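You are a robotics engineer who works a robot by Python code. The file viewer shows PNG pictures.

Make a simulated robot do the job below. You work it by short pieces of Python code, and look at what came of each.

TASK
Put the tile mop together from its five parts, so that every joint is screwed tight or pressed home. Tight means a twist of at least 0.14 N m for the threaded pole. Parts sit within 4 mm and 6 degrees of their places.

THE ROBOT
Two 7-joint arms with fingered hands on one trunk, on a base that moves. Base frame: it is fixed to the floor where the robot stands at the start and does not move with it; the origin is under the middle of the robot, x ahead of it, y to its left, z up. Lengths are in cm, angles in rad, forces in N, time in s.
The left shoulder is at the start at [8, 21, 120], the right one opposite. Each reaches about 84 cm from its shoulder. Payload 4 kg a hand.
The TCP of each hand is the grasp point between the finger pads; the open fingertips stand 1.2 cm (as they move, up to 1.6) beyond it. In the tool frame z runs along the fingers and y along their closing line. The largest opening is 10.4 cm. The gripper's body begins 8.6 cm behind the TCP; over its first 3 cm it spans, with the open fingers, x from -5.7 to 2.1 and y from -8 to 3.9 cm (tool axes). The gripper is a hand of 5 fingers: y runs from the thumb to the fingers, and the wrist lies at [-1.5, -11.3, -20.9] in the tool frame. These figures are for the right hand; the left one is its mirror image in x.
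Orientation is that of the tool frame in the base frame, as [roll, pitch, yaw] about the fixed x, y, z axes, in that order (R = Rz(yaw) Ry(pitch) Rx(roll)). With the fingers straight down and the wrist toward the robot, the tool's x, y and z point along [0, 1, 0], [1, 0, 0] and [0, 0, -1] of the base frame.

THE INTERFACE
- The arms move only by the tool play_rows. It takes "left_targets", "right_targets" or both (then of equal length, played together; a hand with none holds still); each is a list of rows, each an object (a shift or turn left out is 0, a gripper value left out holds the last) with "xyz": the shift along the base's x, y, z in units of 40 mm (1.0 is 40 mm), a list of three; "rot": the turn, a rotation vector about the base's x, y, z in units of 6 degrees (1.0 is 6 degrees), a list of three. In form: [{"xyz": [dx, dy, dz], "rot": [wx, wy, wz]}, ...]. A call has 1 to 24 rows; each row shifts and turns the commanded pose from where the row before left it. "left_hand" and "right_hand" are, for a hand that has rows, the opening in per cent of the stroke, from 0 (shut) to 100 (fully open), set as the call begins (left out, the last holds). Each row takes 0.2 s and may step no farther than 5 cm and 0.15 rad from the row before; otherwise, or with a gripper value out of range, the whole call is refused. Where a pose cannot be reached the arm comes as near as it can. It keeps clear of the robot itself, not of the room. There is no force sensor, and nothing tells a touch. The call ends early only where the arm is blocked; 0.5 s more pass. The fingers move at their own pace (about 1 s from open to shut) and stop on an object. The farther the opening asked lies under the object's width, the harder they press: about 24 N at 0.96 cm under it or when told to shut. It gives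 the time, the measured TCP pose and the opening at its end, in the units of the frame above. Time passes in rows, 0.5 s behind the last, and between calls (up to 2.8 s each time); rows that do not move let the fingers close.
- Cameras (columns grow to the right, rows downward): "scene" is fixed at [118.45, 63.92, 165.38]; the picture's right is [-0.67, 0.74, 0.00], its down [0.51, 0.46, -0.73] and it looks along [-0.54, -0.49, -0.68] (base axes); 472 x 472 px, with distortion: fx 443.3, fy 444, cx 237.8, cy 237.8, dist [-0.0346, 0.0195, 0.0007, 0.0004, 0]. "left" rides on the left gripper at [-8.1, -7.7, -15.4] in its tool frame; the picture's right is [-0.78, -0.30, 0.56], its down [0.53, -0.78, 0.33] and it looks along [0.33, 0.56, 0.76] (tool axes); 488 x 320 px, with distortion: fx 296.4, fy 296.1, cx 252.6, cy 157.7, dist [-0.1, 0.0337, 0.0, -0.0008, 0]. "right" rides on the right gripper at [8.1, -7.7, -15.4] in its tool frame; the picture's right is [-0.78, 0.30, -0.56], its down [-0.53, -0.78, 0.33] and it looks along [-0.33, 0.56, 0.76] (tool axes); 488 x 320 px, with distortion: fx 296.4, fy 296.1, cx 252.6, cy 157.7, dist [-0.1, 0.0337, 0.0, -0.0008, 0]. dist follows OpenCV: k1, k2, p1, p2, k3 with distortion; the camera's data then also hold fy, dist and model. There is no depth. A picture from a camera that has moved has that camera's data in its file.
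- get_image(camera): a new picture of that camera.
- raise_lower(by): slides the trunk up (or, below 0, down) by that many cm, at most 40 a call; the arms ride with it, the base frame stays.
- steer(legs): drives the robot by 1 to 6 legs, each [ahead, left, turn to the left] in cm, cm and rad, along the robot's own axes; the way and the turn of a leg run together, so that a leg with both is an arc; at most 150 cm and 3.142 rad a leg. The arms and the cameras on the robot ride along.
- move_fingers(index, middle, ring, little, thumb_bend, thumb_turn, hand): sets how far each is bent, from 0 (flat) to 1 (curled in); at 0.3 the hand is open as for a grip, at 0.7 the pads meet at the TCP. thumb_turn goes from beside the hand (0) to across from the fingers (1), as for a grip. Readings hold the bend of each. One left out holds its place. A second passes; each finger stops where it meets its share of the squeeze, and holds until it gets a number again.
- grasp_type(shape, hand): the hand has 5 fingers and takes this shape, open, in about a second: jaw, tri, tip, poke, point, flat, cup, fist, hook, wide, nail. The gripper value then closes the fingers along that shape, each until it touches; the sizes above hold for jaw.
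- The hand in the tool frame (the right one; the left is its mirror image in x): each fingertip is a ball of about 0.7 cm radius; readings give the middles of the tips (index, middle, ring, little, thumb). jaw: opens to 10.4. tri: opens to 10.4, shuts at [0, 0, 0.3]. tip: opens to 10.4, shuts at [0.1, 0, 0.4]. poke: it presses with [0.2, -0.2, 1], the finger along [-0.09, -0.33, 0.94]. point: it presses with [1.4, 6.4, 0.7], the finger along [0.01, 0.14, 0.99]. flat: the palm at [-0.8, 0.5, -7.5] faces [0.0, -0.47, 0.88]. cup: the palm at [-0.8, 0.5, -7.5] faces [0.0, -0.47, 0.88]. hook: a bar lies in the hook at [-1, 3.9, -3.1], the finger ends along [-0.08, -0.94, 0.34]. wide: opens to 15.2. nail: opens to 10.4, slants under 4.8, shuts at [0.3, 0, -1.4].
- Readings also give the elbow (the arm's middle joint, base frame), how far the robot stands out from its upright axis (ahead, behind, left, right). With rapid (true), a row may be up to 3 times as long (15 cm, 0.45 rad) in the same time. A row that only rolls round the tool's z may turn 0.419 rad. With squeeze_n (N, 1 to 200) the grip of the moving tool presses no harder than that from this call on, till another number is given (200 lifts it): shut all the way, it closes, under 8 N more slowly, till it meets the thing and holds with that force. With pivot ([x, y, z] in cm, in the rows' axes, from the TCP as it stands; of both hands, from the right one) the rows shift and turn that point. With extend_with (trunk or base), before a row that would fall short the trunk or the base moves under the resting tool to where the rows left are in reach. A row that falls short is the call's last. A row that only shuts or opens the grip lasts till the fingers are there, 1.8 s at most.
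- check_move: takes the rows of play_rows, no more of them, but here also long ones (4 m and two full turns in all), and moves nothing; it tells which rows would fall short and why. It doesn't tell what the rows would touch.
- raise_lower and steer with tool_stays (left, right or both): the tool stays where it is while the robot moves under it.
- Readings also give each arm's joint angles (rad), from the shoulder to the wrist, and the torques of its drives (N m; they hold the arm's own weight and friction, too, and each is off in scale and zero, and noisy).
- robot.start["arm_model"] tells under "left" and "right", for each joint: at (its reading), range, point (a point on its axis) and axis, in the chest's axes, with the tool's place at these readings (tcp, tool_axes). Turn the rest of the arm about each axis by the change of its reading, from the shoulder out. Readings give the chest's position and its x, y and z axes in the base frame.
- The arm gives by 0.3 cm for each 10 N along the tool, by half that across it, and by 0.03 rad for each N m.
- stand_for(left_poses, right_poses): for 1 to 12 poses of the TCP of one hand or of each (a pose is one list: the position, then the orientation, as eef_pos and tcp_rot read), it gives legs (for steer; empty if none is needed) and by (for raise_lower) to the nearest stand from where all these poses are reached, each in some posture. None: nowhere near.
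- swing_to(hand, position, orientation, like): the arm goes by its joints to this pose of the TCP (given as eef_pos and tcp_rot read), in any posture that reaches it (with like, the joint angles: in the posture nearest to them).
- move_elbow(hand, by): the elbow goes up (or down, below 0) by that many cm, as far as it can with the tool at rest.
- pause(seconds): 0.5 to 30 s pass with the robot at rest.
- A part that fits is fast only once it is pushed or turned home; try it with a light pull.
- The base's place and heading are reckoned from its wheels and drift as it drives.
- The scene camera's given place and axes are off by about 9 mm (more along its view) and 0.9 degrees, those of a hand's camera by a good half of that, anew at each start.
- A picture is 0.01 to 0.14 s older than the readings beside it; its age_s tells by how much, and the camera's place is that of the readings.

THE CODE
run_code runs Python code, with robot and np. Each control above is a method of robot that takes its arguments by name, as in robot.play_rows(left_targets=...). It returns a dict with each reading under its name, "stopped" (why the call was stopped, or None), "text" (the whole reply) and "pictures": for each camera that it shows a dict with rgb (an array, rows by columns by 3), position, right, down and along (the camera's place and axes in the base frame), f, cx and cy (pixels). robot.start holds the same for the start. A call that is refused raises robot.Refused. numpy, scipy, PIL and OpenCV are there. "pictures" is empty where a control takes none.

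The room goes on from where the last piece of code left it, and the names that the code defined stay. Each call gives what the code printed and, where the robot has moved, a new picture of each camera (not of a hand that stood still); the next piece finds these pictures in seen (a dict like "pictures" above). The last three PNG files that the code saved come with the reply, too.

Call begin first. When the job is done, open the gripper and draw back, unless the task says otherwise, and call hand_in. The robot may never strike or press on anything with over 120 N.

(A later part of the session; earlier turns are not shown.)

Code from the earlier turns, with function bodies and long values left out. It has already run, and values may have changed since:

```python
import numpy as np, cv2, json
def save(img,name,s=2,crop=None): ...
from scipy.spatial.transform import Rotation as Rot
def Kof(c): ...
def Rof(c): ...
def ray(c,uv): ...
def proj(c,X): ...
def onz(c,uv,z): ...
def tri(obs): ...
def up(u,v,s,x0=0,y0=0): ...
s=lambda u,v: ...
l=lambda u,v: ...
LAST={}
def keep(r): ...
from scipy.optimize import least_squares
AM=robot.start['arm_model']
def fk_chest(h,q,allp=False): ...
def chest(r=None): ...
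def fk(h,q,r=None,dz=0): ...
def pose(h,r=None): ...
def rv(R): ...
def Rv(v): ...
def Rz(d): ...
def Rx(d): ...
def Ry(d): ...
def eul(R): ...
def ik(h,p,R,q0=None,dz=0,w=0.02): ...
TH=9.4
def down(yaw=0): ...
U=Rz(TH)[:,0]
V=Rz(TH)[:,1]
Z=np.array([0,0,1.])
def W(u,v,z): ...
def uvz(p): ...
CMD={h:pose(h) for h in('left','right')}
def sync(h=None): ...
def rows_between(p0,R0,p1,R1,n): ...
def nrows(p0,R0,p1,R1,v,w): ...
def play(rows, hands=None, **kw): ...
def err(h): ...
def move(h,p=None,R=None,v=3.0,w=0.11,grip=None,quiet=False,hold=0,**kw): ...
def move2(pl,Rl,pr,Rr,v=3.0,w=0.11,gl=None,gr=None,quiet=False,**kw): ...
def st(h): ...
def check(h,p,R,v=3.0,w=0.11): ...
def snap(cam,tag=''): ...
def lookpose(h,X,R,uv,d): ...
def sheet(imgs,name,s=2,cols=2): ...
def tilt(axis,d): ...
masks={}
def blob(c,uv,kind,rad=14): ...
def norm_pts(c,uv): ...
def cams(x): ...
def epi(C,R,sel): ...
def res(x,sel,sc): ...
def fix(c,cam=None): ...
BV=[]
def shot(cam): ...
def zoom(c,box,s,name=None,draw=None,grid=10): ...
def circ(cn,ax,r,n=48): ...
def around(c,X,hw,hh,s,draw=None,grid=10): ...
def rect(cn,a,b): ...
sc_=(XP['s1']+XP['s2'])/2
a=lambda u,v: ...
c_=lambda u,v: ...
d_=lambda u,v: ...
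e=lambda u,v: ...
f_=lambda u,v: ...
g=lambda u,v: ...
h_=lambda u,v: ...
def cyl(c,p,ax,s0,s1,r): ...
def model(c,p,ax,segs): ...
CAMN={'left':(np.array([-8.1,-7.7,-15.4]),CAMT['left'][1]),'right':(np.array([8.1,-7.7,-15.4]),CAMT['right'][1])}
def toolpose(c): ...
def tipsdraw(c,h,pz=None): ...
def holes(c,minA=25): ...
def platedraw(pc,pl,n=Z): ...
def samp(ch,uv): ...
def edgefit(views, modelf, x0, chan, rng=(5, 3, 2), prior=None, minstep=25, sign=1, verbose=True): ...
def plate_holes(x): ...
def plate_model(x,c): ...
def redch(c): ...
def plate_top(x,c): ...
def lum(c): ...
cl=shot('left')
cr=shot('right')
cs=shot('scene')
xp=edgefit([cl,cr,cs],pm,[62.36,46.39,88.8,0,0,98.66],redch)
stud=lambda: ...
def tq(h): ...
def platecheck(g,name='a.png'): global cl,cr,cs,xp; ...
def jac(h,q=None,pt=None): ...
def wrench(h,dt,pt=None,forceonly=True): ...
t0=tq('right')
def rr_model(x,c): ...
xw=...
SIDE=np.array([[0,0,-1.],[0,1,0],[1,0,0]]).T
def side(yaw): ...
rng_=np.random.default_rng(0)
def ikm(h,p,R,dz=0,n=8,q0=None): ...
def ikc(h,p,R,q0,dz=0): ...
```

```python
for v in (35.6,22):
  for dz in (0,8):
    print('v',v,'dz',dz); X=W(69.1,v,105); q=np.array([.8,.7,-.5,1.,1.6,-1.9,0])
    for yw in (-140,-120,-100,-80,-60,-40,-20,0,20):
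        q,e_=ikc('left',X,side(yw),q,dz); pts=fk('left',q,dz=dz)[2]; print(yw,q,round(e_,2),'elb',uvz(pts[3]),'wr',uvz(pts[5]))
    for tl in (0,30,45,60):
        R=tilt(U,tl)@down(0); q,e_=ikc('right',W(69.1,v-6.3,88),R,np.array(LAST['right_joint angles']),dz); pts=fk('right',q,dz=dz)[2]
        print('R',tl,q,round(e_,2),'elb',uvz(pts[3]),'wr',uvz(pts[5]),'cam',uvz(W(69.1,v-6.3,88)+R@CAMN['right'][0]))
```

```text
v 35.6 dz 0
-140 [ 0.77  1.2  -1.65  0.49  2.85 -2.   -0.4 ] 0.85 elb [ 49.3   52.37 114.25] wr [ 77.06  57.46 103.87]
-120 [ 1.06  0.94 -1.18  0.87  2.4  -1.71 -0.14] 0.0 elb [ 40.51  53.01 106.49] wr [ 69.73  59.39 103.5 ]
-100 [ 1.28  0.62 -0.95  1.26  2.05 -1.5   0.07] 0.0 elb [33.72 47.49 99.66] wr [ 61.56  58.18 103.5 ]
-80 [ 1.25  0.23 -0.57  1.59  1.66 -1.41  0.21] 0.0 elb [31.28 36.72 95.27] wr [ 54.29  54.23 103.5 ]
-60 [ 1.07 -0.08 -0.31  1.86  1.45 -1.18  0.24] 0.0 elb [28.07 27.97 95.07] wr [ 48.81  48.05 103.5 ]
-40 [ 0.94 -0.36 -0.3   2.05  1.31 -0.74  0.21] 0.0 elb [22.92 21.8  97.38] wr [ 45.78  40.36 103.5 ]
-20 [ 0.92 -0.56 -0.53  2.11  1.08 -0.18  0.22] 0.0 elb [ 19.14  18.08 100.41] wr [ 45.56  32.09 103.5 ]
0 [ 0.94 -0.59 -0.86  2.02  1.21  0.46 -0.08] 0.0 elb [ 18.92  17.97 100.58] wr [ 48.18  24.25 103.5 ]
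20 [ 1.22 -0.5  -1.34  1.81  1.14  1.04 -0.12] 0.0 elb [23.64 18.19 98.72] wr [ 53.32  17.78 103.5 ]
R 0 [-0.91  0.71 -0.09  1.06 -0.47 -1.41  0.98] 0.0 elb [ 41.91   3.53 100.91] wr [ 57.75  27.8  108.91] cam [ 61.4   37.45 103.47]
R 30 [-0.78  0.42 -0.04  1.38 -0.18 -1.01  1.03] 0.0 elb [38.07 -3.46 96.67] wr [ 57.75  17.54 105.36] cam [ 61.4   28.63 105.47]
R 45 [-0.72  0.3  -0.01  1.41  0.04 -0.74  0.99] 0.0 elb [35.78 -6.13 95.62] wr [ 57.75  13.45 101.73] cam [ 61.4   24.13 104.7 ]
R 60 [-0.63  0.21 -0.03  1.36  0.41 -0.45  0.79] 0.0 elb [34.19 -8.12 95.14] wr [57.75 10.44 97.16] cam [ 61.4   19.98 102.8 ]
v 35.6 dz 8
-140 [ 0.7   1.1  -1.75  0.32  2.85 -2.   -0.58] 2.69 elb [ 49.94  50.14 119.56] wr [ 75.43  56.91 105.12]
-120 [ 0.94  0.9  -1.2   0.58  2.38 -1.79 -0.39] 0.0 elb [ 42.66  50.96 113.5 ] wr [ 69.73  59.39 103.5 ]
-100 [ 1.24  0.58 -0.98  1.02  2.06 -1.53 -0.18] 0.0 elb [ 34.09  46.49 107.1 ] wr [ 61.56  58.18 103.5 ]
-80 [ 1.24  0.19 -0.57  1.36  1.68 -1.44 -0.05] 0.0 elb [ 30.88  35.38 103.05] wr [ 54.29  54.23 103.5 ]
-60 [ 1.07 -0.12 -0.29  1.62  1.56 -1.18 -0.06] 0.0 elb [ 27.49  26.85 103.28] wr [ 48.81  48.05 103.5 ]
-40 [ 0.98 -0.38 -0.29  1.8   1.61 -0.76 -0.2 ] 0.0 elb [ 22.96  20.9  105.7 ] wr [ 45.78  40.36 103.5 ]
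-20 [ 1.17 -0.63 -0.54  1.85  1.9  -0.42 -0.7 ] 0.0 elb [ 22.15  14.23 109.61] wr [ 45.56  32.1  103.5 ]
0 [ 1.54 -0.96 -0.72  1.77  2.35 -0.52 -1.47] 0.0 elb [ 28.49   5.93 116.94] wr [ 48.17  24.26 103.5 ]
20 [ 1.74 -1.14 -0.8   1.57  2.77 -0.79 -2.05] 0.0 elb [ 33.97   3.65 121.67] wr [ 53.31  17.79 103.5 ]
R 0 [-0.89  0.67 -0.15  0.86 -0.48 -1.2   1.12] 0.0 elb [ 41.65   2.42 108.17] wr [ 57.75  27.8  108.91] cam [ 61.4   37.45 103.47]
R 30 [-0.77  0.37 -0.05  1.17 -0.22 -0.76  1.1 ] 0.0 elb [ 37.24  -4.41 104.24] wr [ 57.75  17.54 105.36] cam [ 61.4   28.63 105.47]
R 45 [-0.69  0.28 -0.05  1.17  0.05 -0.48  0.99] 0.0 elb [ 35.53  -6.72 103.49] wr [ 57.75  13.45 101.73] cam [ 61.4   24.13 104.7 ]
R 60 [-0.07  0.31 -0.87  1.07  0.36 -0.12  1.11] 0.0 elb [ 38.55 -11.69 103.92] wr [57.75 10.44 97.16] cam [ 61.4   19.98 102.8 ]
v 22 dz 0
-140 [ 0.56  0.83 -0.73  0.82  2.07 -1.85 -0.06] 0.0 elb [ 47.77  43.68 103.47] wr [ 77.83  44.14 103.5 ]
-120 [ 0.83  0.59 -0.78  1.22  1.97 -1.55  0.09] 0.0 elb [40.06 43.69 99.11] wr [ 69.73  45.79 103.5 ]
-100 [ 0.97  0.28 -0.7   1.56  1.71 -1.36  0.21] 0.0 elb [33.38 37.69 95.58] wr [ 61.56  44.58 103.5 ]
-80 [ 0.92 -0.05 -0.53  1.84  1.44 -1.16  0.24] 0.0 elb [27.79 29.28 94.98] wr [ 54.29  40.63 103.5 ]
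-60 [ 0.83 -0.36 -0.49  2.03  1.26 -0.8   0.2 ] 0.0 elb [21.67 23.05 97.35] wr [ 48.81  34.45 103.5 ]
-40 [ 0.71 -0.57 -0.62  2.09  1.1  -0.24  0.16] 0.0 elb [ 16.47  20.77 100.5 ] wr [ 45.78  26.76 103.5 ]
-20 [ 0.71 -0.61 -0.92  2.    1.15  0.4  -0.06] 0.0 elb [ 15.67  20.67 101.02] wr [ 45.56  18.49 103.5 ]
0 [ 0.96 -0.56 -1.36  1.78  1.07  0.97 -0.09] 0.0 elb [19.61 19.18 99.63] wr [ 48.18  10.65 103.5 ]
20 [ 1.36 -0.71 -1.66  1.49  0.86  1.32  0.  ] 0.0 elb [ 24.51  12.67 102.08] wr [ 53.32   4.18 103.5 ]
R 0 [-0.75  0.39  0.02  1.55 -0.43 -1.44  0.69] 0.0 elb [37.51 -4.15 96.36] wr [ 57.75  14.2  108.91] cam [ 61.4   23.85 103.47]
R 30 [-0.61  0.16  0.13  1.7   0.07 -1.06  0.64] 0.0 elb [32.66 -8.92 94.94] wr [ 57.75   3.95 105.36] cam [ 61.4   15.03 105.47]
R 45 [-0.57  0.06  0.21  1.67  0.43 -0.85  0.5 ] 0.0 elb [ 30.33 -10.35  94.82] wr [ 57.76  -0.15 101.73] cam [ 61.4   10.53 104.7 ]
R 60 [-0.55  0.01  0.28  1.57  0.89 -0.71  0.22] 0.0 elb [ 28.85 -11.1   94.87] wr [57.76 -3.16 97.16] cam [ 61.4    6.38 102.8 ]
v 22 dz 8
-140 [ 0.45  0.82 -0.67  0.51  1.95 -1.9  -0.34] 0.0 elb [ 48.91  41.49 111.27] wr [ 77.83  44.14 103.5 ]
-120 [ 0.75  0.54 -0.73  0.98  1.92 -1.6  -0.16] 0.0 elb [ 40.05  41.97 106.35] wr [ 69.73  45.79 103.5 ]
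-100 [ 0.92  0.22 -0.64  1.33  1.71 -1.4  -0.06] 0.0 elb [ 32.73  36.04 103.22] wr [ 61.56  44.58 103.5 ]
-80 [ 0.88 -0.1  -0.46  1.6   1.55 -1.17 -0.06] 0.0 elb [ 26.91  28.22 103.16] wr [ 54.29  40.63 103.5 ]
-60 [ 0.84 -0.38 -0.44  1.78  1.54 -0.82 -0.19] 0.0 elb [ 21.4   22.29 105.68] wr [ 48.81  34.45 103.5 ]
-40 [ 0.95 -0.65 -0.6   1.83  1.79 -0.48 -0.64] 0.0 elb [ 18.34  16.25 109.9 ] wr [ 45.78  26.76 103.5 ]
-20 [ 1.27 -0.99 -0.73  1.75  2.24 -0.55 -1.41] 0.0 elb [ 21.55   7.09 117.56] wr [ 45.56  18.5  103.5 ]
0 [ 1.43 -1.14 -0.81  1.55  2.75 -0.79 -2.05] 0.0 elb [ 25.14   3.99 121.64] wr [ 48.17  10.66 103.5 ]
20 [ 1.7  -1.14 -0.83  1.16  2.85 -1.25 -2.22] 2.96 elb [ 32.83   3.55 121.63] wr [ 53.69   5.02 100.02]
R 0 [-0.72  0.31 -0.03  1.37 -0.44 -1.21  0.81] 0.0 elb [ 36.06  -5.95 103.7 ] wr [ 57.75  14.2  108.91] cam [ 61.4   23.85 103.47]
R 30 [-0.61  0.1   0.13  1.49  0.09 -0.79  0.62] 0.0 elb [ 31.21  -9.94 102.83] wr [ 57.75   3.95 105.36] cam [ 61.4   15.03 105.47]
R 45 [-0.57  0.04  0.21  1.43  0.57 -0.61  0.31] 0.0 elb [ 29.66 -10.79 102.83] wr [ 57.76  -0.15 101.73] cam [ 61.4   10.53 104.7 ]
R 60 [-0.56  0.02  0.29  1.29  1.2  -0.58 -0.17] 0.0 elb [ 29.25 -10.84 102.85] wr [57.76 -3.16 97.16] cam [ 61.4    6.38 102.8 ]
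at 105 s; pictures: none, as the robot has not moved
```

```python
move('right',CMD['right'][0]+[0.05,0,-1.4],v=.4,hold=1); print('F',wrench('right',tq('right')-t0))
move('right',grip=50,hold=4)
move('right',CMD['right'][0]+[0,0,8],v=1.5)
r=keep(robot.grasp_type(shape='poke',hand='right')); print(r['right_fingertips'],r['right_grip_width'])
platecheck([62.3,46.4,87.95,0,0,98.2],None)
sheet([around(cl,sc_,100,100,4),around(cr,sc_+[0,0,4],100,100,4),around(cs,sc_+[0,0,3],50,50,8)],'a.png',1)
```

```text
right pos [62.5  46.64 90.24] uvz [69.28 35.81 90.24] err [ 0.02  0.13 -0.06] [ 0.08 -0.13  0.07] w 2.13 q [-0.98  0.94 -0.14  0.76 -0.46 -1.39  1.13]
F [-0.49 -0.89 -0.97]
right pos [62.52 46.59 90.2 ] uvz [69.29 35.75 90.2 ] err [ 0.04  0.08 -0.1 ] [ 0.06 -0.02  0.07] w 5.21 q [-0.98  0.94 -0.14  0.76 -0.46 -1.39  1.13]
right pos [62.36 46.54 98.09] uvz [69.12 35.73 98.09] err [-0.12  0.03 -0.21] [ 0.06 -0.02  0.07] w 5.21 q [-0.98  1.03 -0.13  0.87 -0.45 -1.56  1.03]
[[0.21, 0.4, 0.37], [-0.94, -0.32, -4.21], [-2.4, -0.62, -4.93], [-3.73, -0.81, -5.52], [0.94, -0.07, -3.91]] 0.01
left 112 / 120 med|e| 0.25; right 98 / 120 med|e| 0.24; scene 113 / 120 med|e| 0.2; 
[62.22 46.41 87.99 -1.03 -0.78 97.86] [-0.08  0.03  0.68] [-0.22  0.01  0.56] [ 0.42 17.65 -0.33  5.49 -0.65  0.44 -0.04]
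at 112 s; pictures: scene, right, a.png
```

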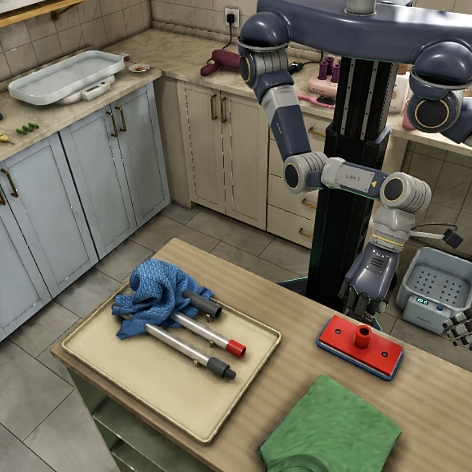

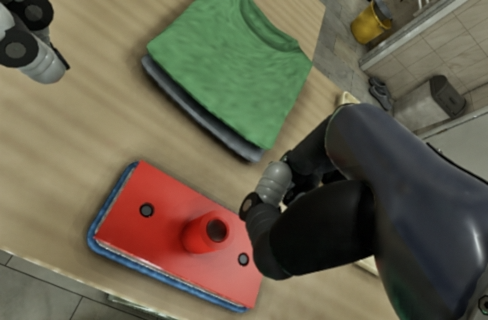

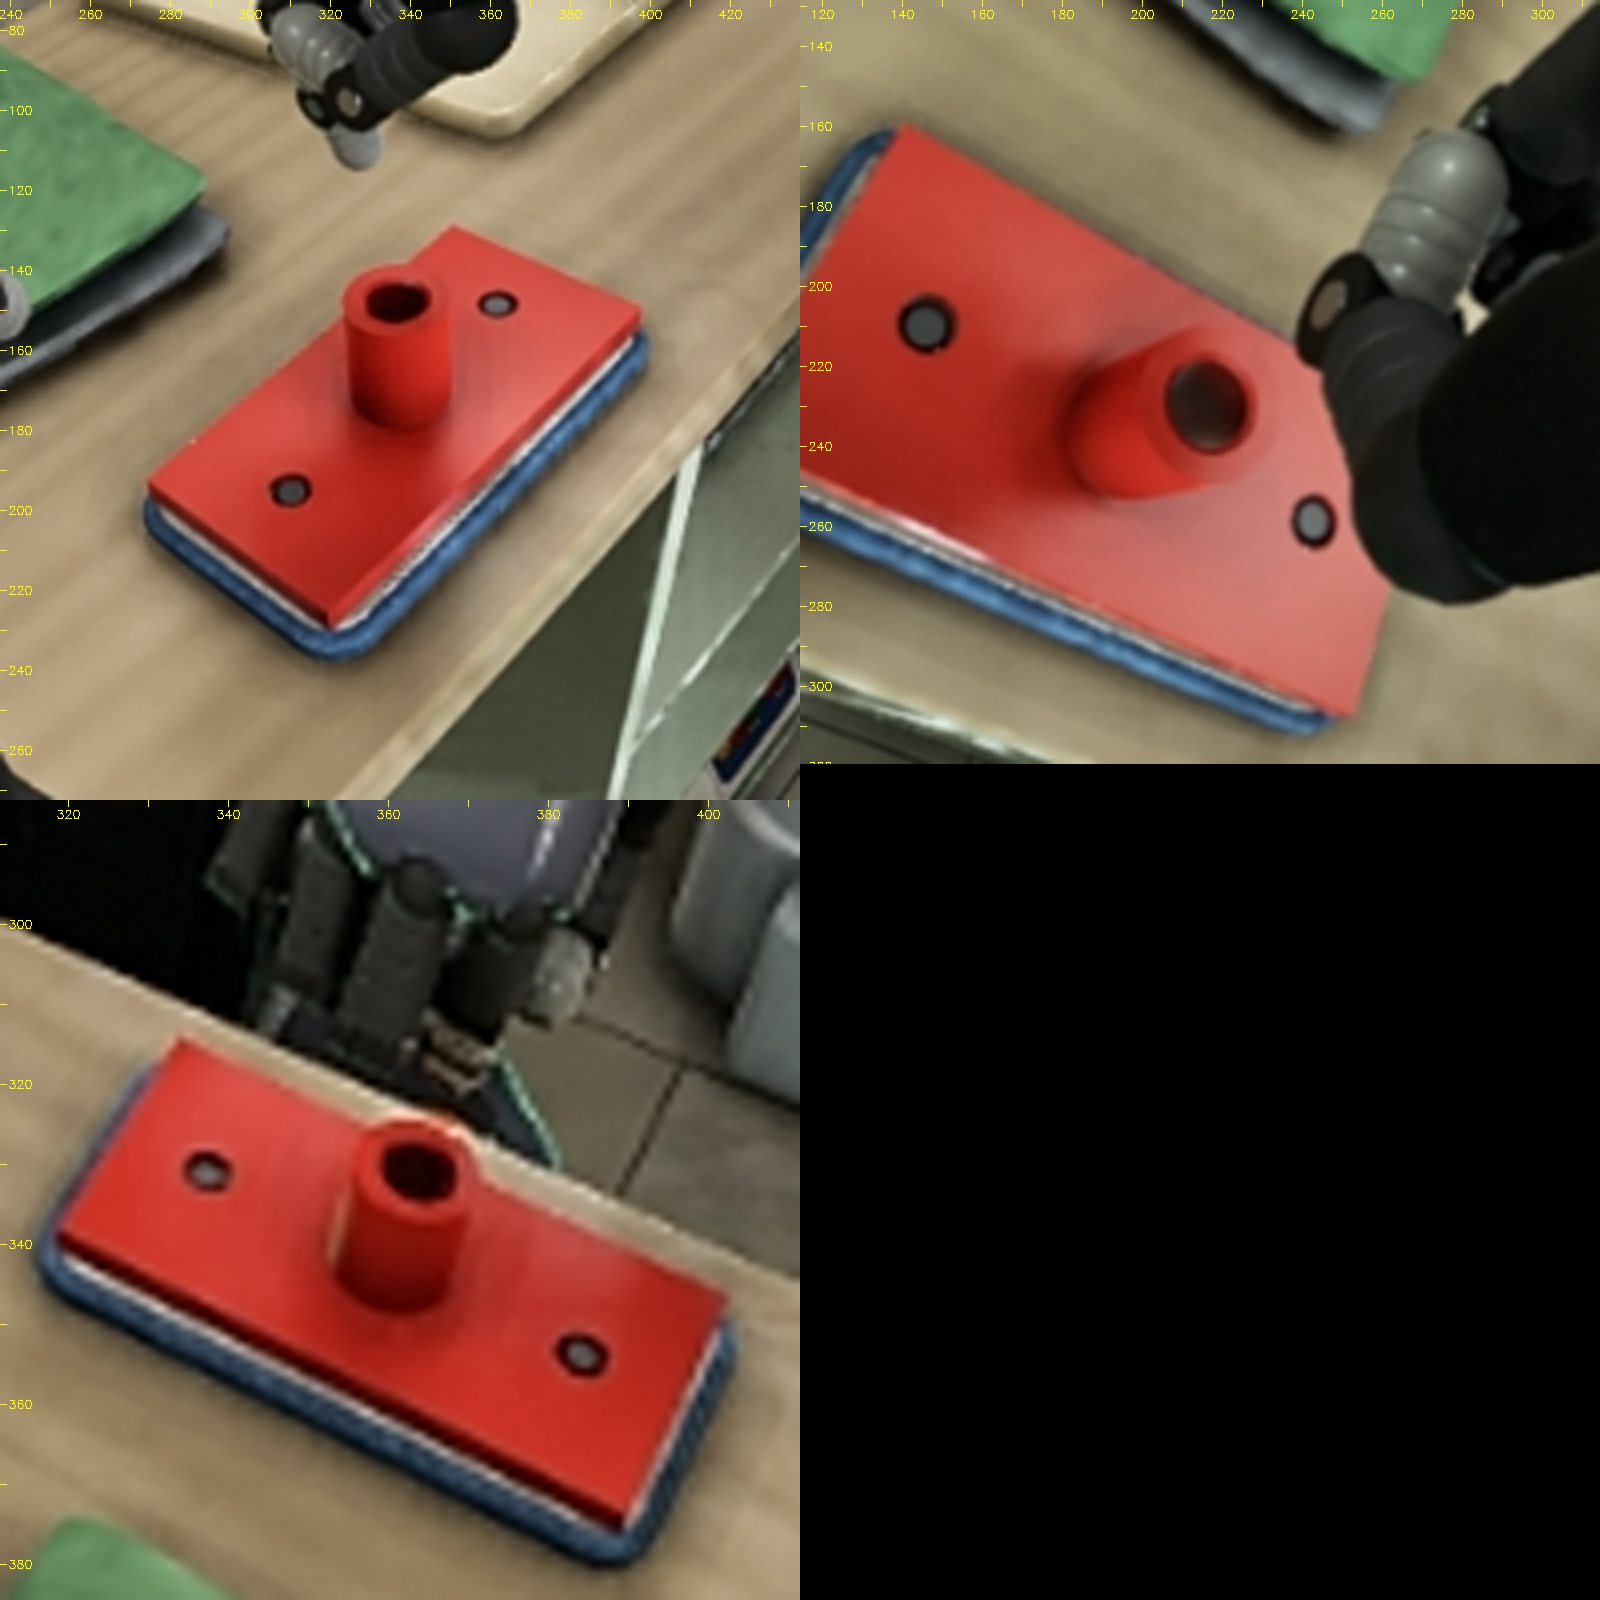

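```python
PC=np.array([62.3,46.39,87.95]); PL=Rz(98.0)[:,0]
RK=tilt(V,-14)@down(0)
tip=np.array([0.21,0.4,0.37])
def tcp_for(X,R,tip=tip): return np.array(X)+0.7*Z-R@tip
Xr=PC-3.85*PL
move('right',tcp_for(Xr+[0,0,8],RK),RK,v=1.5)
move('right',tcp_for(Xr+[0,0,0.5],RK),RK,v=1.5,hold=1); t0=tq('right')
platecheck(np.r_[PC,0,0,98],None); ref=(cl,cs)
for k in range(9):
    move('right',CMD['right'][0]+[0,0,-0.4],v=.2,hold=1,quiet=True)
    Fz=wrench('right',tq('right')-t0); p,R=pose('right'); tp=p+R@LAST['right_fingertips'][0]
    print(k,'F',Fz,'err',err('right')[0],'tipz',round(tp[2]-.7,2),LAST['right_fingertips'][0])
    if Fz[2]<-36 or LAST['stopped']: break
platecheck(np.r_[PC,0,0,98],None)
sheet([around(c,sc_,80,70,5) for c in(ref[0],cl)]+[around(c,sc_,50,44,8) for c in (ref[1],cs)],'a.png',1)
```

```text
right pos [62.39 42.3  96.74] uvz [68.46 31.54 96.74] err [-0.01  0.01 -0.17] [-0.15 -0.15 -0.05] w 0.01 q [-0.94  0.76 -0.26  1.2  -0.62 -1.52  1.05]
right pos [62.28 42.38 89.2 ] uvz [68.37 31.64 89.2 ] err [-0.12  0.09 -0.21] [-0.26 -0.17  0.01] w 0.01 q [-0.94  0.67 -0.27  1.08 -0.66 -1.37  1.2 ]
left 91 / 120 med|e| 0.19; right 85 / 120 med|e| 0.12; scene 98 / 120 med|e| 0.17; 
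[62.24 46.43 88.   -1.3  -0.37 97.82] [-0.05  0.05  0.65] [-0.2   0.03  0.6 ] [ 0.47 15.14  0.16  5.64 -0.9   0.47  0.02]
0 F [-0.37  0.87 -3.97] err [-0.01  0.13 -0.06] tipz 88.0 [0.2, 0.12, 0.29]
1 F [ 0.45  2.04 -8.73] err [-0.02  0.18  0.32] tipz 87.98 [0.2, 0.12, 0.29]
2 F [  1.47   2.43 -14.71] err [-0.02  0.18  0.71] tipz 87.97 [0.2, 0.12, 0.29]
3 F [  1.9    5.48 -21.25] err [-0.14  0.2   1.22] tipz 88.07 [0.17, 0.0, 0.27]
4 F [  2.37   7.66 -26.93] err [-0.15  0.21  1.6 ] tipz 88.05 [0.17, 0.0, 0.27]
5 F [  2.98   9.62 -32.84] err [-0.16  0.23  1.99] tipz 88.04 [0.17, 0.0, 0.27]
6 F [  2.87   9.32 -36.3 ] err [-0.21  0.2   2.41] tipz 88.11 [0.24, 0.13, 0.26]
left 91 / 120 med|e| 0.99; right 86 / 120 med|e| 0.21; scene 99 / 120 med|e| 0.14; 
[62.25 46.53 87.91 -1.58 -0.42 97.91] [-0.05  0.15  0.57] [-0.18  0.13  0.51] [-1.49 -3.27  0.55 -6.4   4.41  0.22 -0.14]
at 120 s; pictures: scene, right, left, a.png
```

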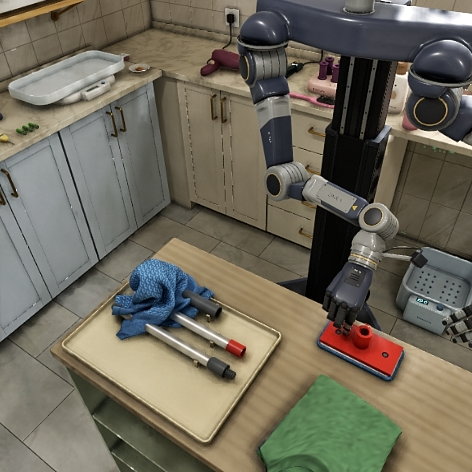

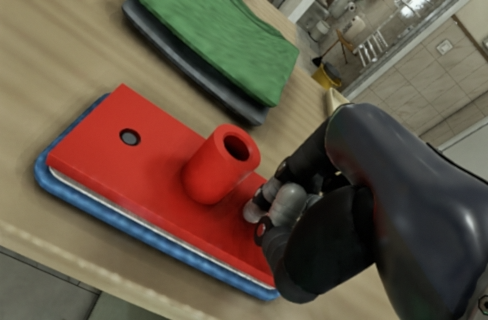

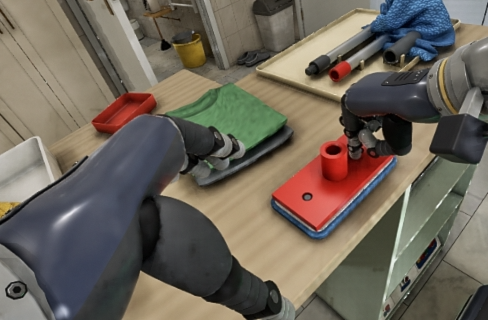

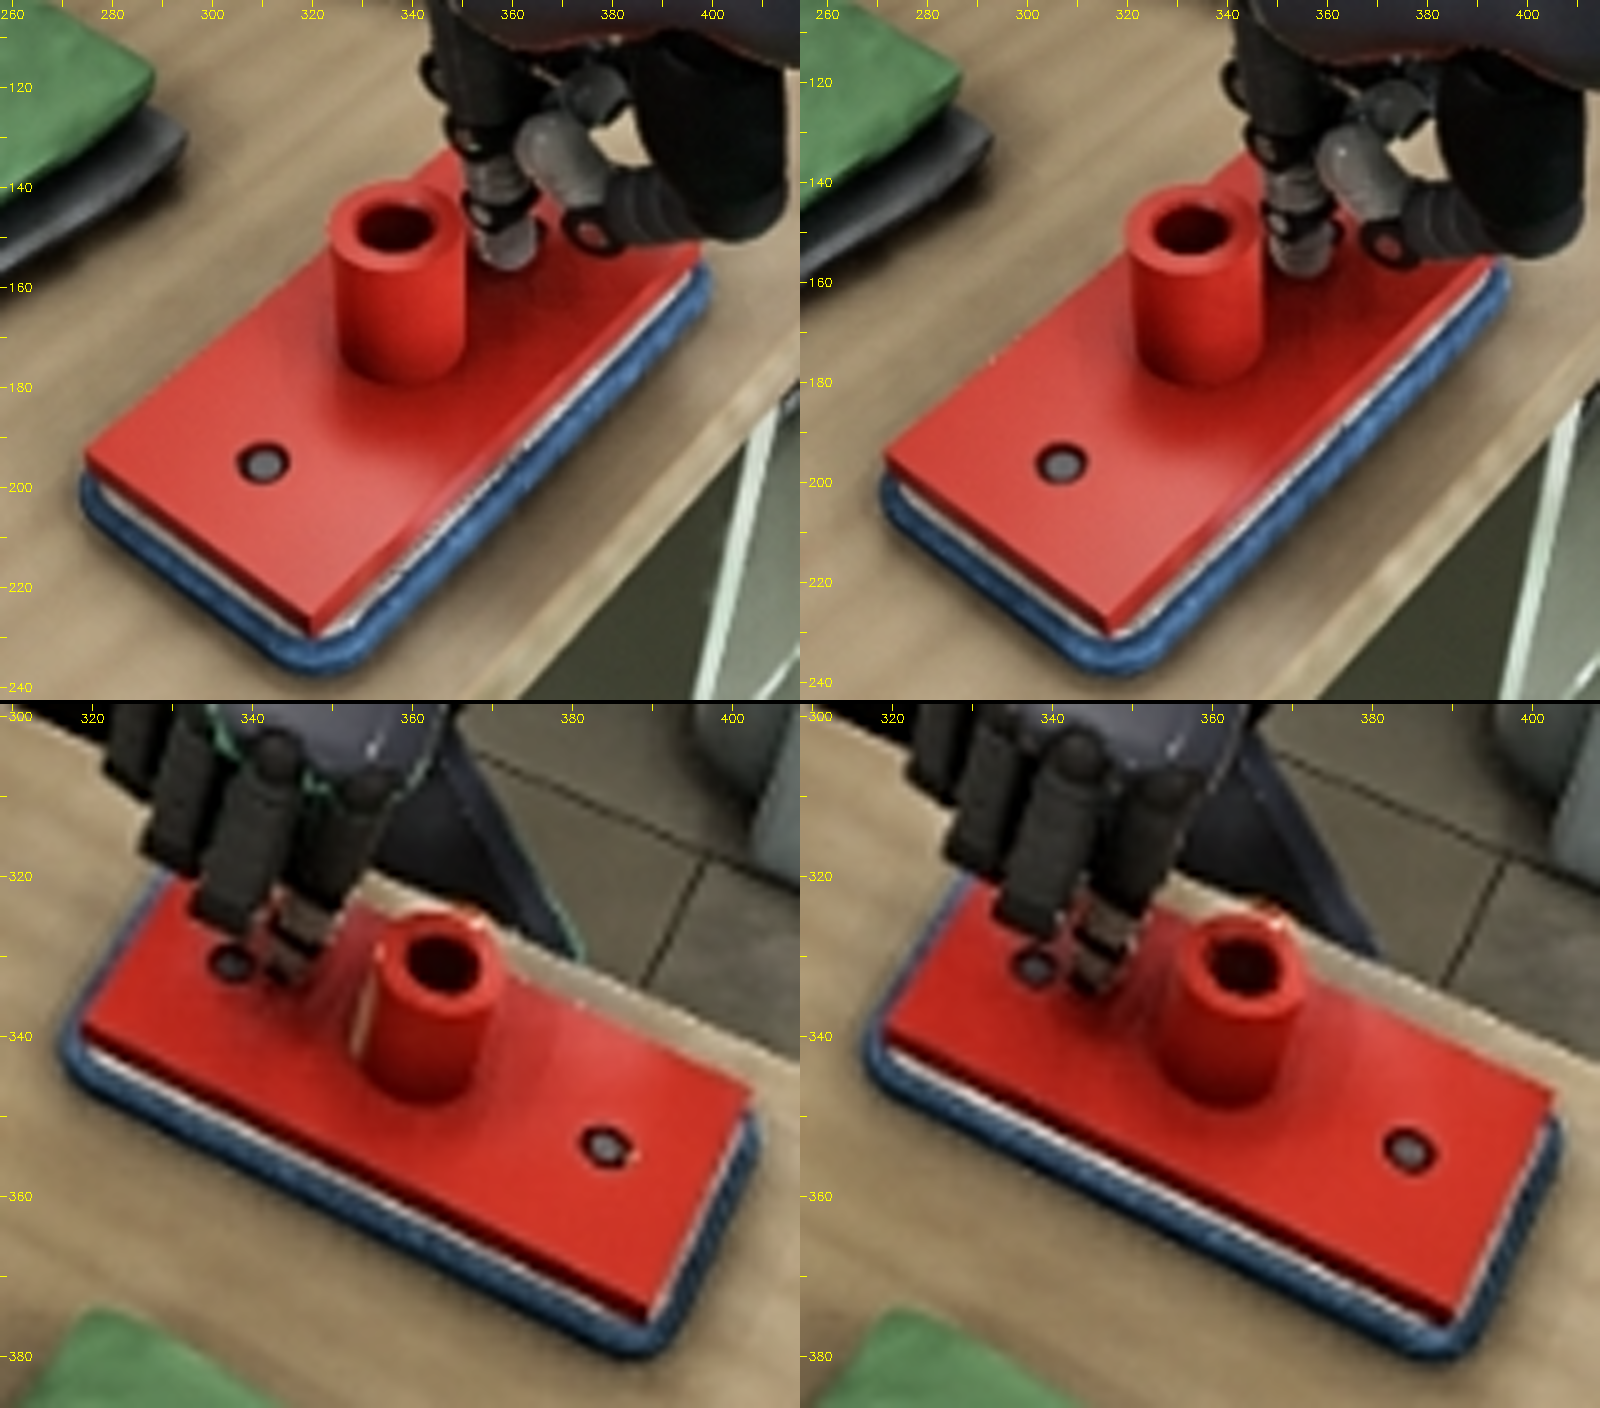

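```python
move('right',CMD['right'][0]+[0,0,3],v=.6,quiet=True)
move('right',CMD['right'][0]+[0,0,10]-V*12,v=2)
keep(robot.grasp_type(shape='jaw',hand='right'))
def handpts(h,p,R):
    sg=1 if h=='right' else -1
    pts=[[x_*sg,y_,z_] for x_ in(-5.8,2.4) for y_ in(-6.8,7.4) for z_ in(1.1,-8.6)]+[[8.1*sg,-7.7,-15.4],[-1.5*sg,-11.3,-20.9]]
    return np.array([uvz(p+R@np.array(a)) for a in pts])
res_=[]
for camuv in ((48,45),(45,38),(50,52),(48,30)):
  for yw in (-90,-75,-60,-45):
    for pt in (-15,0,15,30,45):
      for rl in (-40,-20,0,20):
        R=Rz(TH+yw)@Ry(pt)@Rx(rl)@SIDE; cam=W(*camuv,87.6); p=cam-R@CAMN['left'][0]; Rc=R@CAMN['left'][1]
        Xc=Rc.T@(np.array([PC+PL*8,PC-PL*8])-cam).T; uv=(Xc[:2]/Xc[2]*296).T+[252,158]
        if (Xc[2]<5).any() or not all(8<u<480 and 8<v<310 and masks['left'][int(v),int(u)] for u,v in uv): continue
        if handpts('left',p,R)[:,0].max()>58: continue
        q,e_=ikc('left',p,R,np.array(LAST['left_joint angles']))
        if e_<.1: res_.append((camuv,yw,pt,rl,uv.ravel().round(),q,uvz(p),uvz(fk('left',q)[2][3])))
print(len(res_))
for r_ in res_[:40]: print(*r_)
```

```text
right pos [64.13 30.37 99.56] uvz [68.23 19.49 99.56] err [-0.23 -0.08 -0.05] [-0.1  -0.09  0.18] w 0.01 q [-0.76  0.52 -0.22  1.7  -0.6  -1.62  0.77]
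0
at 124 s; pictures: scene, right, left
```

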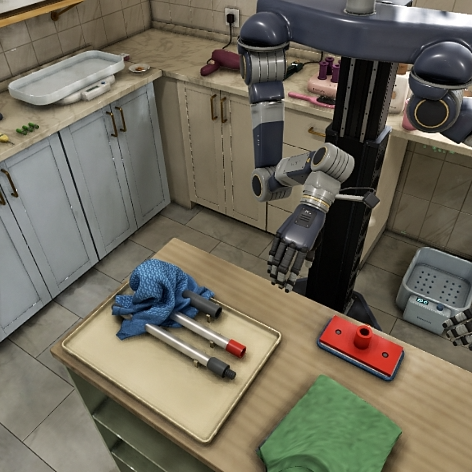

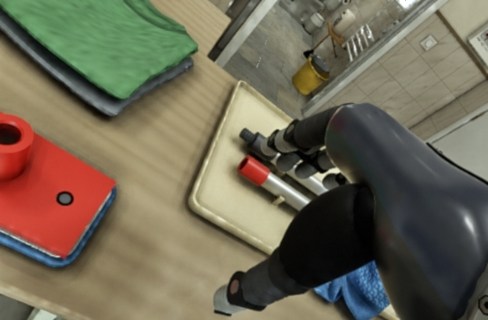

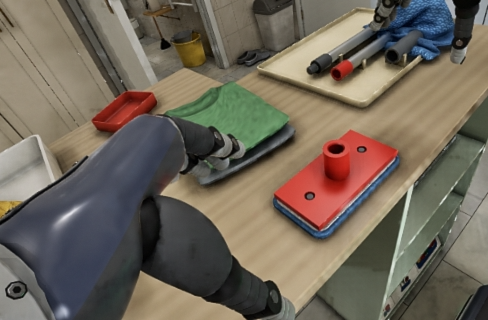

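```python
def handpts(h,p,R):
    sg=1 if h=='right' else -1
    pts=[[x_*sg,y_,z_] for x_ in(-5.8,2.4) for y_ in(-6.8,7.4) for z_ in(1.1,-4,-8.6)]+[[x_*sg,y_,z_] for x_ in(5,11) for y_ in(-5,-12) for z_ in (-14,-20)]+[[(-1.5+x_)*sg,-11.3+y_,-20.9] for x_ in(-5,5) for y_ in(-5,5)]
    return np.array([uvz(p+R@np.array(a)) for a in pts])
res_=[]; import time; t_=time.time()
RR=Rot.random(60000,random_state=1).as_matrix(); n_=0
for R in RR:
    h='left' if rng_.random()<.5 else 'right'
    cam=W(rng_.uniform(42,56),rng_.uniform(10,62),87.8); Rc=R@CAMN[h][1]
    Xc=Rc.T@(np.array([PC+PL*8,PC-PL*8,PC])-cam).T
    if (Xc[2]<5).any(): continue
    uv=(Xc[:2]/Xc[2]*296).T+[252,158]
    if not all(8<u<480 and 8<v<310 and masks[h][int(v),int(u)] for u,v in uv): continue
    p=cam-R@CAMN[h][0]; hp=handpts(h,p,R)
    if ((hp[:,0]>58)&(hp[:,2]<94)).any(): continue
    n_+=1; q,e_=ikc(h,p,R,np.array(LAST[h+'_joint angles']))
    if e_<.1:
        pc_,Rc_=CMD[h]; res_.append((np.linalg.norm(q-LAST[h+'_joint angles']),h,uvz(cam),p,R,q,uvz(fk(h,q)[2][3]),uvz(fk(h,q)[2][5])))
    if time.time()-t_>60: break
res_.sort(key=lambda a:a[0]); print(n_,len(res_))
for r_ in res_[:16]: print(round(r_[0],2),r_[1],'cam',r_[2],'tcp',uvz(r_[3]),'z',uvz(r_[4][:,2]),'y',uvz(r_[4][:,1]),r_[5],'elb',r_[6],'wr',r_[7])
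```

```text
75 33
1.31 right cam [43.79 31.54 87.8 ] tcp [60.71 32.87 96.57] z [ 0.93 -0.38  0.03] y [0.38 0.93 0.01] [-1.    0.54 -0.74  1.05 -1.27 -1.37  0.1 ] elb [39.33  0.26 98.41] wr [37.03 30.21 97.21]
1.57 right cam [42.91 24.91 87.8 ] tcp [58.13 31.13 97.53] z [ 1.   -0.01  0.03] y [0.01 0.99 0.15] [-0.77  0.14 -0.67  1.45 -1.66 -0.81  0.23] elb [33.33 -9.88 95.  ] wr [37.12 19.9  96.6 ]
1.77 right cam [42.55 22.07 87.8 ] tcp [55.   31.33 98.95] z [ 0.9  -0.06  0.43] y [ 0.2   0.93 -0.31] [-0.84  0.24 -0.83  1.32 -1.61 -1.11 -0.36] elb [35.62 -7.43 95.49] wr [33.23 22.53 94.8 ]
2.0 right cam [45.43 18.36 87.8 ] tcp [58.07 28.05 98.37] z [0.98 0.17 0.15] y [-0.17  0.98  0.03] [-0.95 -0.08 -0.25  1.62 -2.   -0.41  0.32] elb [ 28.45 -14.63  95.16] wr [39.41 13.34 96.43]
2.18 right cam [43.15 42.95 87.8 ] tcp [56.5  29.49 90.2 ] z [ 0.83 -0.4  -0.39] y [0.44 0.02 0.9 ] [-1.45  0.85 -0.54  0.15 -1.12 -1.94  1.92] elb [ 34.04  10.25 103.79] wr [33.68 36.17 88.56]
2.23 right cam [44.45 10.71 87.8 ] tcp [54.32 24.96 95.84] z [0.92 0.31 0.24] y [-0.21  0.9  -0.38] [-1.05 -0.26 -0.15  1.76 -1.69 -0.29 -0.37] elb [ 26.01 -19.37  96.43] wr [36.95  8.64 96.49]
2.36 right cam [42.69 11.85 87.8 ] tcp [52.25 27.56 92.99] z [0.76 0.34 0.56] y [ 0.32  0.55 -0.77] [-0.97 -0.06 -0.52  1.4  -1.76 -0.86 -0.99] elb [ 29.39 -14.26  95.07] wr [31.91 15.36 90.56]
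2.46 right cam [45.41 12.18 87.8 ] tcp [50.94 29.38 94.02] z [0.67 0.48 0.57] y [ 0.14  0.67 -0.73] [-1.05 -0.14 -0.31  1.49 -2.04 -0.51 -0.71] elb [ 28.05 -16.43  95.48] wr [34.22 12.66 91.04]
2.7 left cam [48.52 54.35 87.8 ] tcp [61.06 45.9  99.23] z [ 0.97 -0.2   0.12] y [-0.22 -0.95  0.21] [ 1.5   0.16 -0.39  1.38  1.86 -1.97 -2.99] elb [29.98 34.24 94.99] wr [43.15 61.26 95.74]
2.93 right cam [43.07 11.03 87.8 ] tcp [49.75 26.92 79.56] z [0.55 0.82 0.15] y [ 0.48 -0.16 -0.86] [ 0.31 -0.54 -0.98  1.27  0.51  0.26  1.66] elb [14.41 -7.52 99.74] wr [31.73 12.45 85.42]
2.95 right cam [48.37 10.16 87.8 ] tcp [53.54 28.47 86.07] z [0.66 0.69 0.3 ] y [ 0.13  0.3  -0.95] [ 0.27 -0.45 -1.    1.48  0.95 -0.07  1.89] elb [16.54 -8.71 98.38] wr [37.17 11.76 90.66]
3.06 left cam [42.72 18.94 87.8 ] tcp [52.04 35.16 84.72] z [ 0.79  0.4  -0.46] y [0.24 0.49 0.84] [ 1.52 -0.96 -0.06  1.49  2.28 -1.3  -2.48] elb [ 29.15   5.5  109.26] wr [31.9  22.38 84.54]
3.19 left cam [44.33 24.92 87.8 ] tcp [59.04 36.2  91.8 ] z [ 0.81  0.44 -0.39] y [ 0.54 -0.31  0.78] [ 1.33 -0.85 -0.18  1.83  1.91 -1.17 -2.82] elb [ 24.55   8.03 106.62] wr [35.6  31.77 91.85]
3.28 right cam [48.28 13.09 87.8 ] tcp [53.14 31.57 88.25] z [0.67 0.65 0.36] y [ 0.07  0.42 -0.9 ] [-0.68 -0.08 -0.57  1.45  1.78  0.33  1.63] elb [ 28.04 -14.29  95.15] wr [37.24 14.09 91.41]
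3.44 left cam [42.94 18.24 87.8 ] tcp [54.54 33.05 90.11] z [ 0.71  0.55 -0.45] y [ 0.56 -0.05  0.82] [ 1.47 -1.09 -0.11  1.76  2.07 -1.27 -2.97] elb [ 27.4    3.79 112.81] wr [32.72 23.43 90.67]
3.8 left cam [51.04 10.11 87.8 ] tcp [56.25 28.16 90.34] z [ 0.4   0.79 -0.46] y [0.61 0.14 0.78] [ 0.59 -0.65 -0.91  1.55  0.8   1.31 -1.57] elb [ 13.78  21.83 101.71] wr [39.91 10.84 91.68]
at 124 s; pictures: none, as the robot has not moved
```

```python
move('left',W(62,58,106),down(-20))
def path_ok(h,wps,q=None,verbose=False):
    q=np.array(LAST[h+'_joint angles']) if q is None else q; p0,R0=CMD[h]; worst=0
    for p1,R1 in wps:
        n=max(2,nrows(p0,R0,p1,R1,5,.25)); w=rv(R1@R0.T)
        for k in range(1,n+1):
            p=p0+(p1-p0)*k/n; R=Rv(w*k/n)@R0; q,e_=ikc(h,p,R,q); worst=max(worst,e_)
        pts=fk(h,q)[2]; print(' wp',uvz(p1),q,round(worst,2),'elb',uvz(pts[3]),'wr',uvz(pts[5])); p0,R0=p1,R1
    return worst<.2
wps=[(W(66,22,104),tilt(V,-45)@tilt(U,-20)@down(20)),(W(62,30,103),side(0)),(W(62,33,95.6),side(0))]
if path_ok('right',wps):
    for p,R in wps: move('right',p,R,v=2.5,grip=60)
    ce=shot('right'); print(uvz(ce['position']))
    sheet([around(ce,PC,120,70,6)],'a.png',1,1)
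```

```text
left pos [ 51.76  67.04 106.06] uvz [ 62.01  57.69 106.06] err [ 0.07 -0.31  0.06] [-0.02 -0.09  0.01] w 10.37 q [ 1.8   1.52 -1.45  1.64  1.87 -1.13 -0.58]
 wp [ 66.  22. 104.] [-1.07  0.46 -0.18  1.57 -1.22 -1.46  0.59] 0.0 elb [36.29 -0.95 97.24] wr [ 43.65  24.18 112.  ]
 wp [ 62.  30. 103.] [-0.72  0.19 -0.58  1.66 -1.17 -0.71 -0.38] 0.0 elb [34.19 -9.1  95.23] wr [ 41.08  18.66 104.5 ]
 wp [62.  33.  95.6] [-0.72  0.25 -0.69  1.36 -1.43 -0.74  0.02] 0.0 elb [35.85 -7.91 95.58] wr [41.09 21.66 97.1 ]
right pos [ 61.35  32.48 103.81] uvz [ 65.83  22.02 103.81] err [-0.17 -0.   -0.19] [ 0.05 -0.17  0.01] w 6.3 q [-0.84  0.49 -0.52  1.58 -1.12 -1.58  0.64]
right pos [ 56.11  39.75 102.76] uvz [ 61.85  30.05 102.76] err [-0.16  0.03 -0.24] [-0.13  0.24  0.17] w 6.3 q [-0.58  0.2  -0.76  1.67 -1.15 -0.75 -0.37]
right pos [55.69 42.81 95.48] uvz [61.93 33.14 95.48] err [-0.09  0.13 -0.12] [-0.04  0.27  0.06] w 6.3 q [-0.64  0.26 -0.79  1.37 -1.4  -0.77  0.02]
[46.39 25.22 87.03]
at 136 s; pictures: scene, right, left, a.png
```

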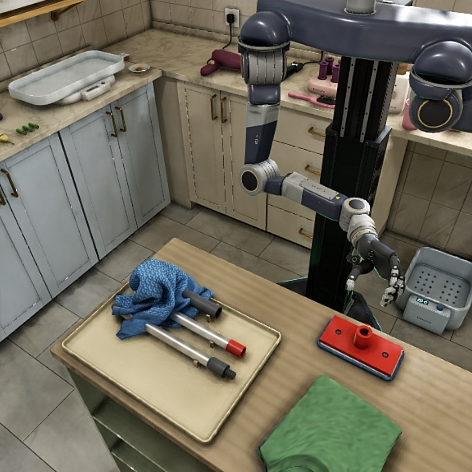

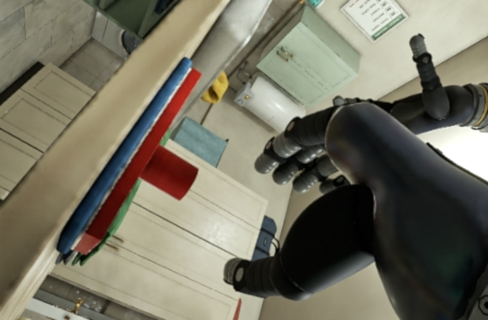

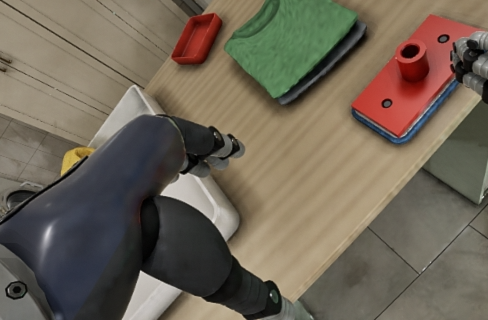

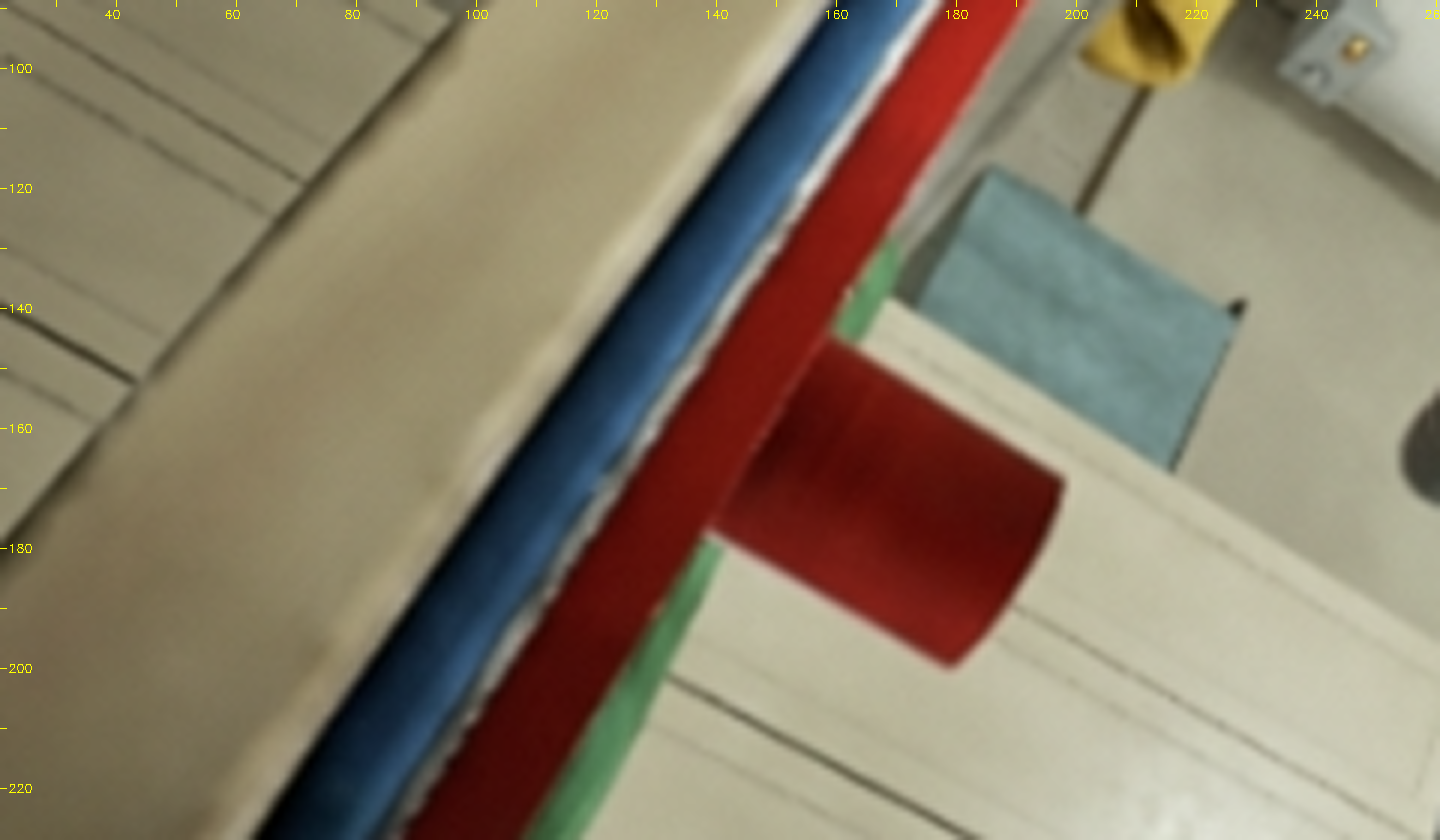

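```python
def upright(c,X,hw,hh,ppc=40,draw=None,upv=Z):
    # virtual upright view centred on X, hw/hh in cm at X's distance
    X=np.array(X,float); d=X-c['position']; D=np.linalg.norm(d); d/=D; r_=np.cross(d,upv); r_/=np.linalg.norm(r_); dn=np.cross(d,r_)
    w,h=int(2*hw*ppc),int(2*hh*ppc); gx,gy=np.meshgrid((np.arange(w)-w/2)/ppc,(np.arange(h)-h/2)/ppc)
    Pw=X+gx[...,None]*r_+gy[...,None]*dn; Xc=(Pw-c['position'])@Rof(c); a=Xc[...,0]/Xc[...,2]; b=Xc[...,1]/Xc[...,2]
    k1,k2,p1,p2,k3=c['dist']; r2=a*a+b*b; f_=1+k1*r2+k2*r2*r2
    u=c['f']*(a*f_+2*p1*a*b+p2*(r2+2*a*a))+c['cx']; v=c['fy']*(b*f_+p1*(r2+2*b*b)+2*p2*a*b)+c['cy']
    im=cv2.remap(np.ascontiguousarray(c['rgb']),u.astype(np.float32),v.astype(np.float32),cv2.INTER_CUBIC)
    for item in (draw or []):
        Y,col=item if isinstance(item,tuple) else (item,(0,255,0)); Y=np.atleast_2d(Y)-c['position']; Y=Y*(D/(Y@d))[:,None]
        uv=np.c_[Y@r_*ppc+w/2,Y@dn*ppc+h/2]
        if len(uv)==1: cv2.drawMarker(im,tuple(int(round(t_)) for t_ in uv[0]),col,cv2.MARKER_CROSS,12,1)
        else: cv2.polylines(im,[np.round(uv*16).astype(np.int32)],False,col,1,cv2.LINE_AA,4)
    return im
PW=np.cross(PL,Z)
i1=upright(ce,PC+[0,0,.5],11,4.5,65)
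i2=upright(ce,PC+[0,0,.5],11,4.5,65,[np.array([PC-PW*3.81+PL*7.8,PC-PW*3.81-PL*7.8])*[1,1,0]+[0,0,z] for z in (87.03,87.95,86)]+[circ(PC+[0,0,3.9],Z,1.6)])
sheet([i1,i2],'a.png',1,1)
move('right',W(60,22,104),side(0),v=2.5)
move('right',W(64,0,108),tilt(V,-30)@down(20),v=3)
move('left',W(66,46,102),tilt(V,-14)@down(-15))
r=keep(robot.grasp_type(shape='poke',hand='left')); print(r['left_fingertips'])
```

```text
right pos [ 55.39  31.61 104.01] uvz [ 59.81  22.14 104.01] err [-0.21  0.11  0.01] [-0.16  0.36  0.17] w 6.3 q [-0.46 -0.14 -0.67  1.96 -1.15 -0.53 -0.57]
right pos [ 62.95  10.63 107.95] uvz [ 63.84   0.21 107.95] err [-0.19  0.18 -0.05] [0.08 0.07 0.27] w 6.28 q [-0.02  0.07 -0.37  2.49 -0.14 -1.42 -0.08]
left pos [ 57.41  55.89 102.07] uvz [ 65.77  45.76 102.07] err [-0.19 -0.27  0.07] [-0.09  0.11 -0.02] w 10.37 q [ 1.81  1.36 -1.66  2.05  1.29 -0.7  -0.01]
[[-0.25, 0.38, 0.4], [0.88, -0.41, -4.25], [2.47, -0.64, -4.88], [3.78, -0.9, -5.65], [-1.05, -0.06, -3.69]]
at 144 s; pictures: scene, right, left, a.png
```

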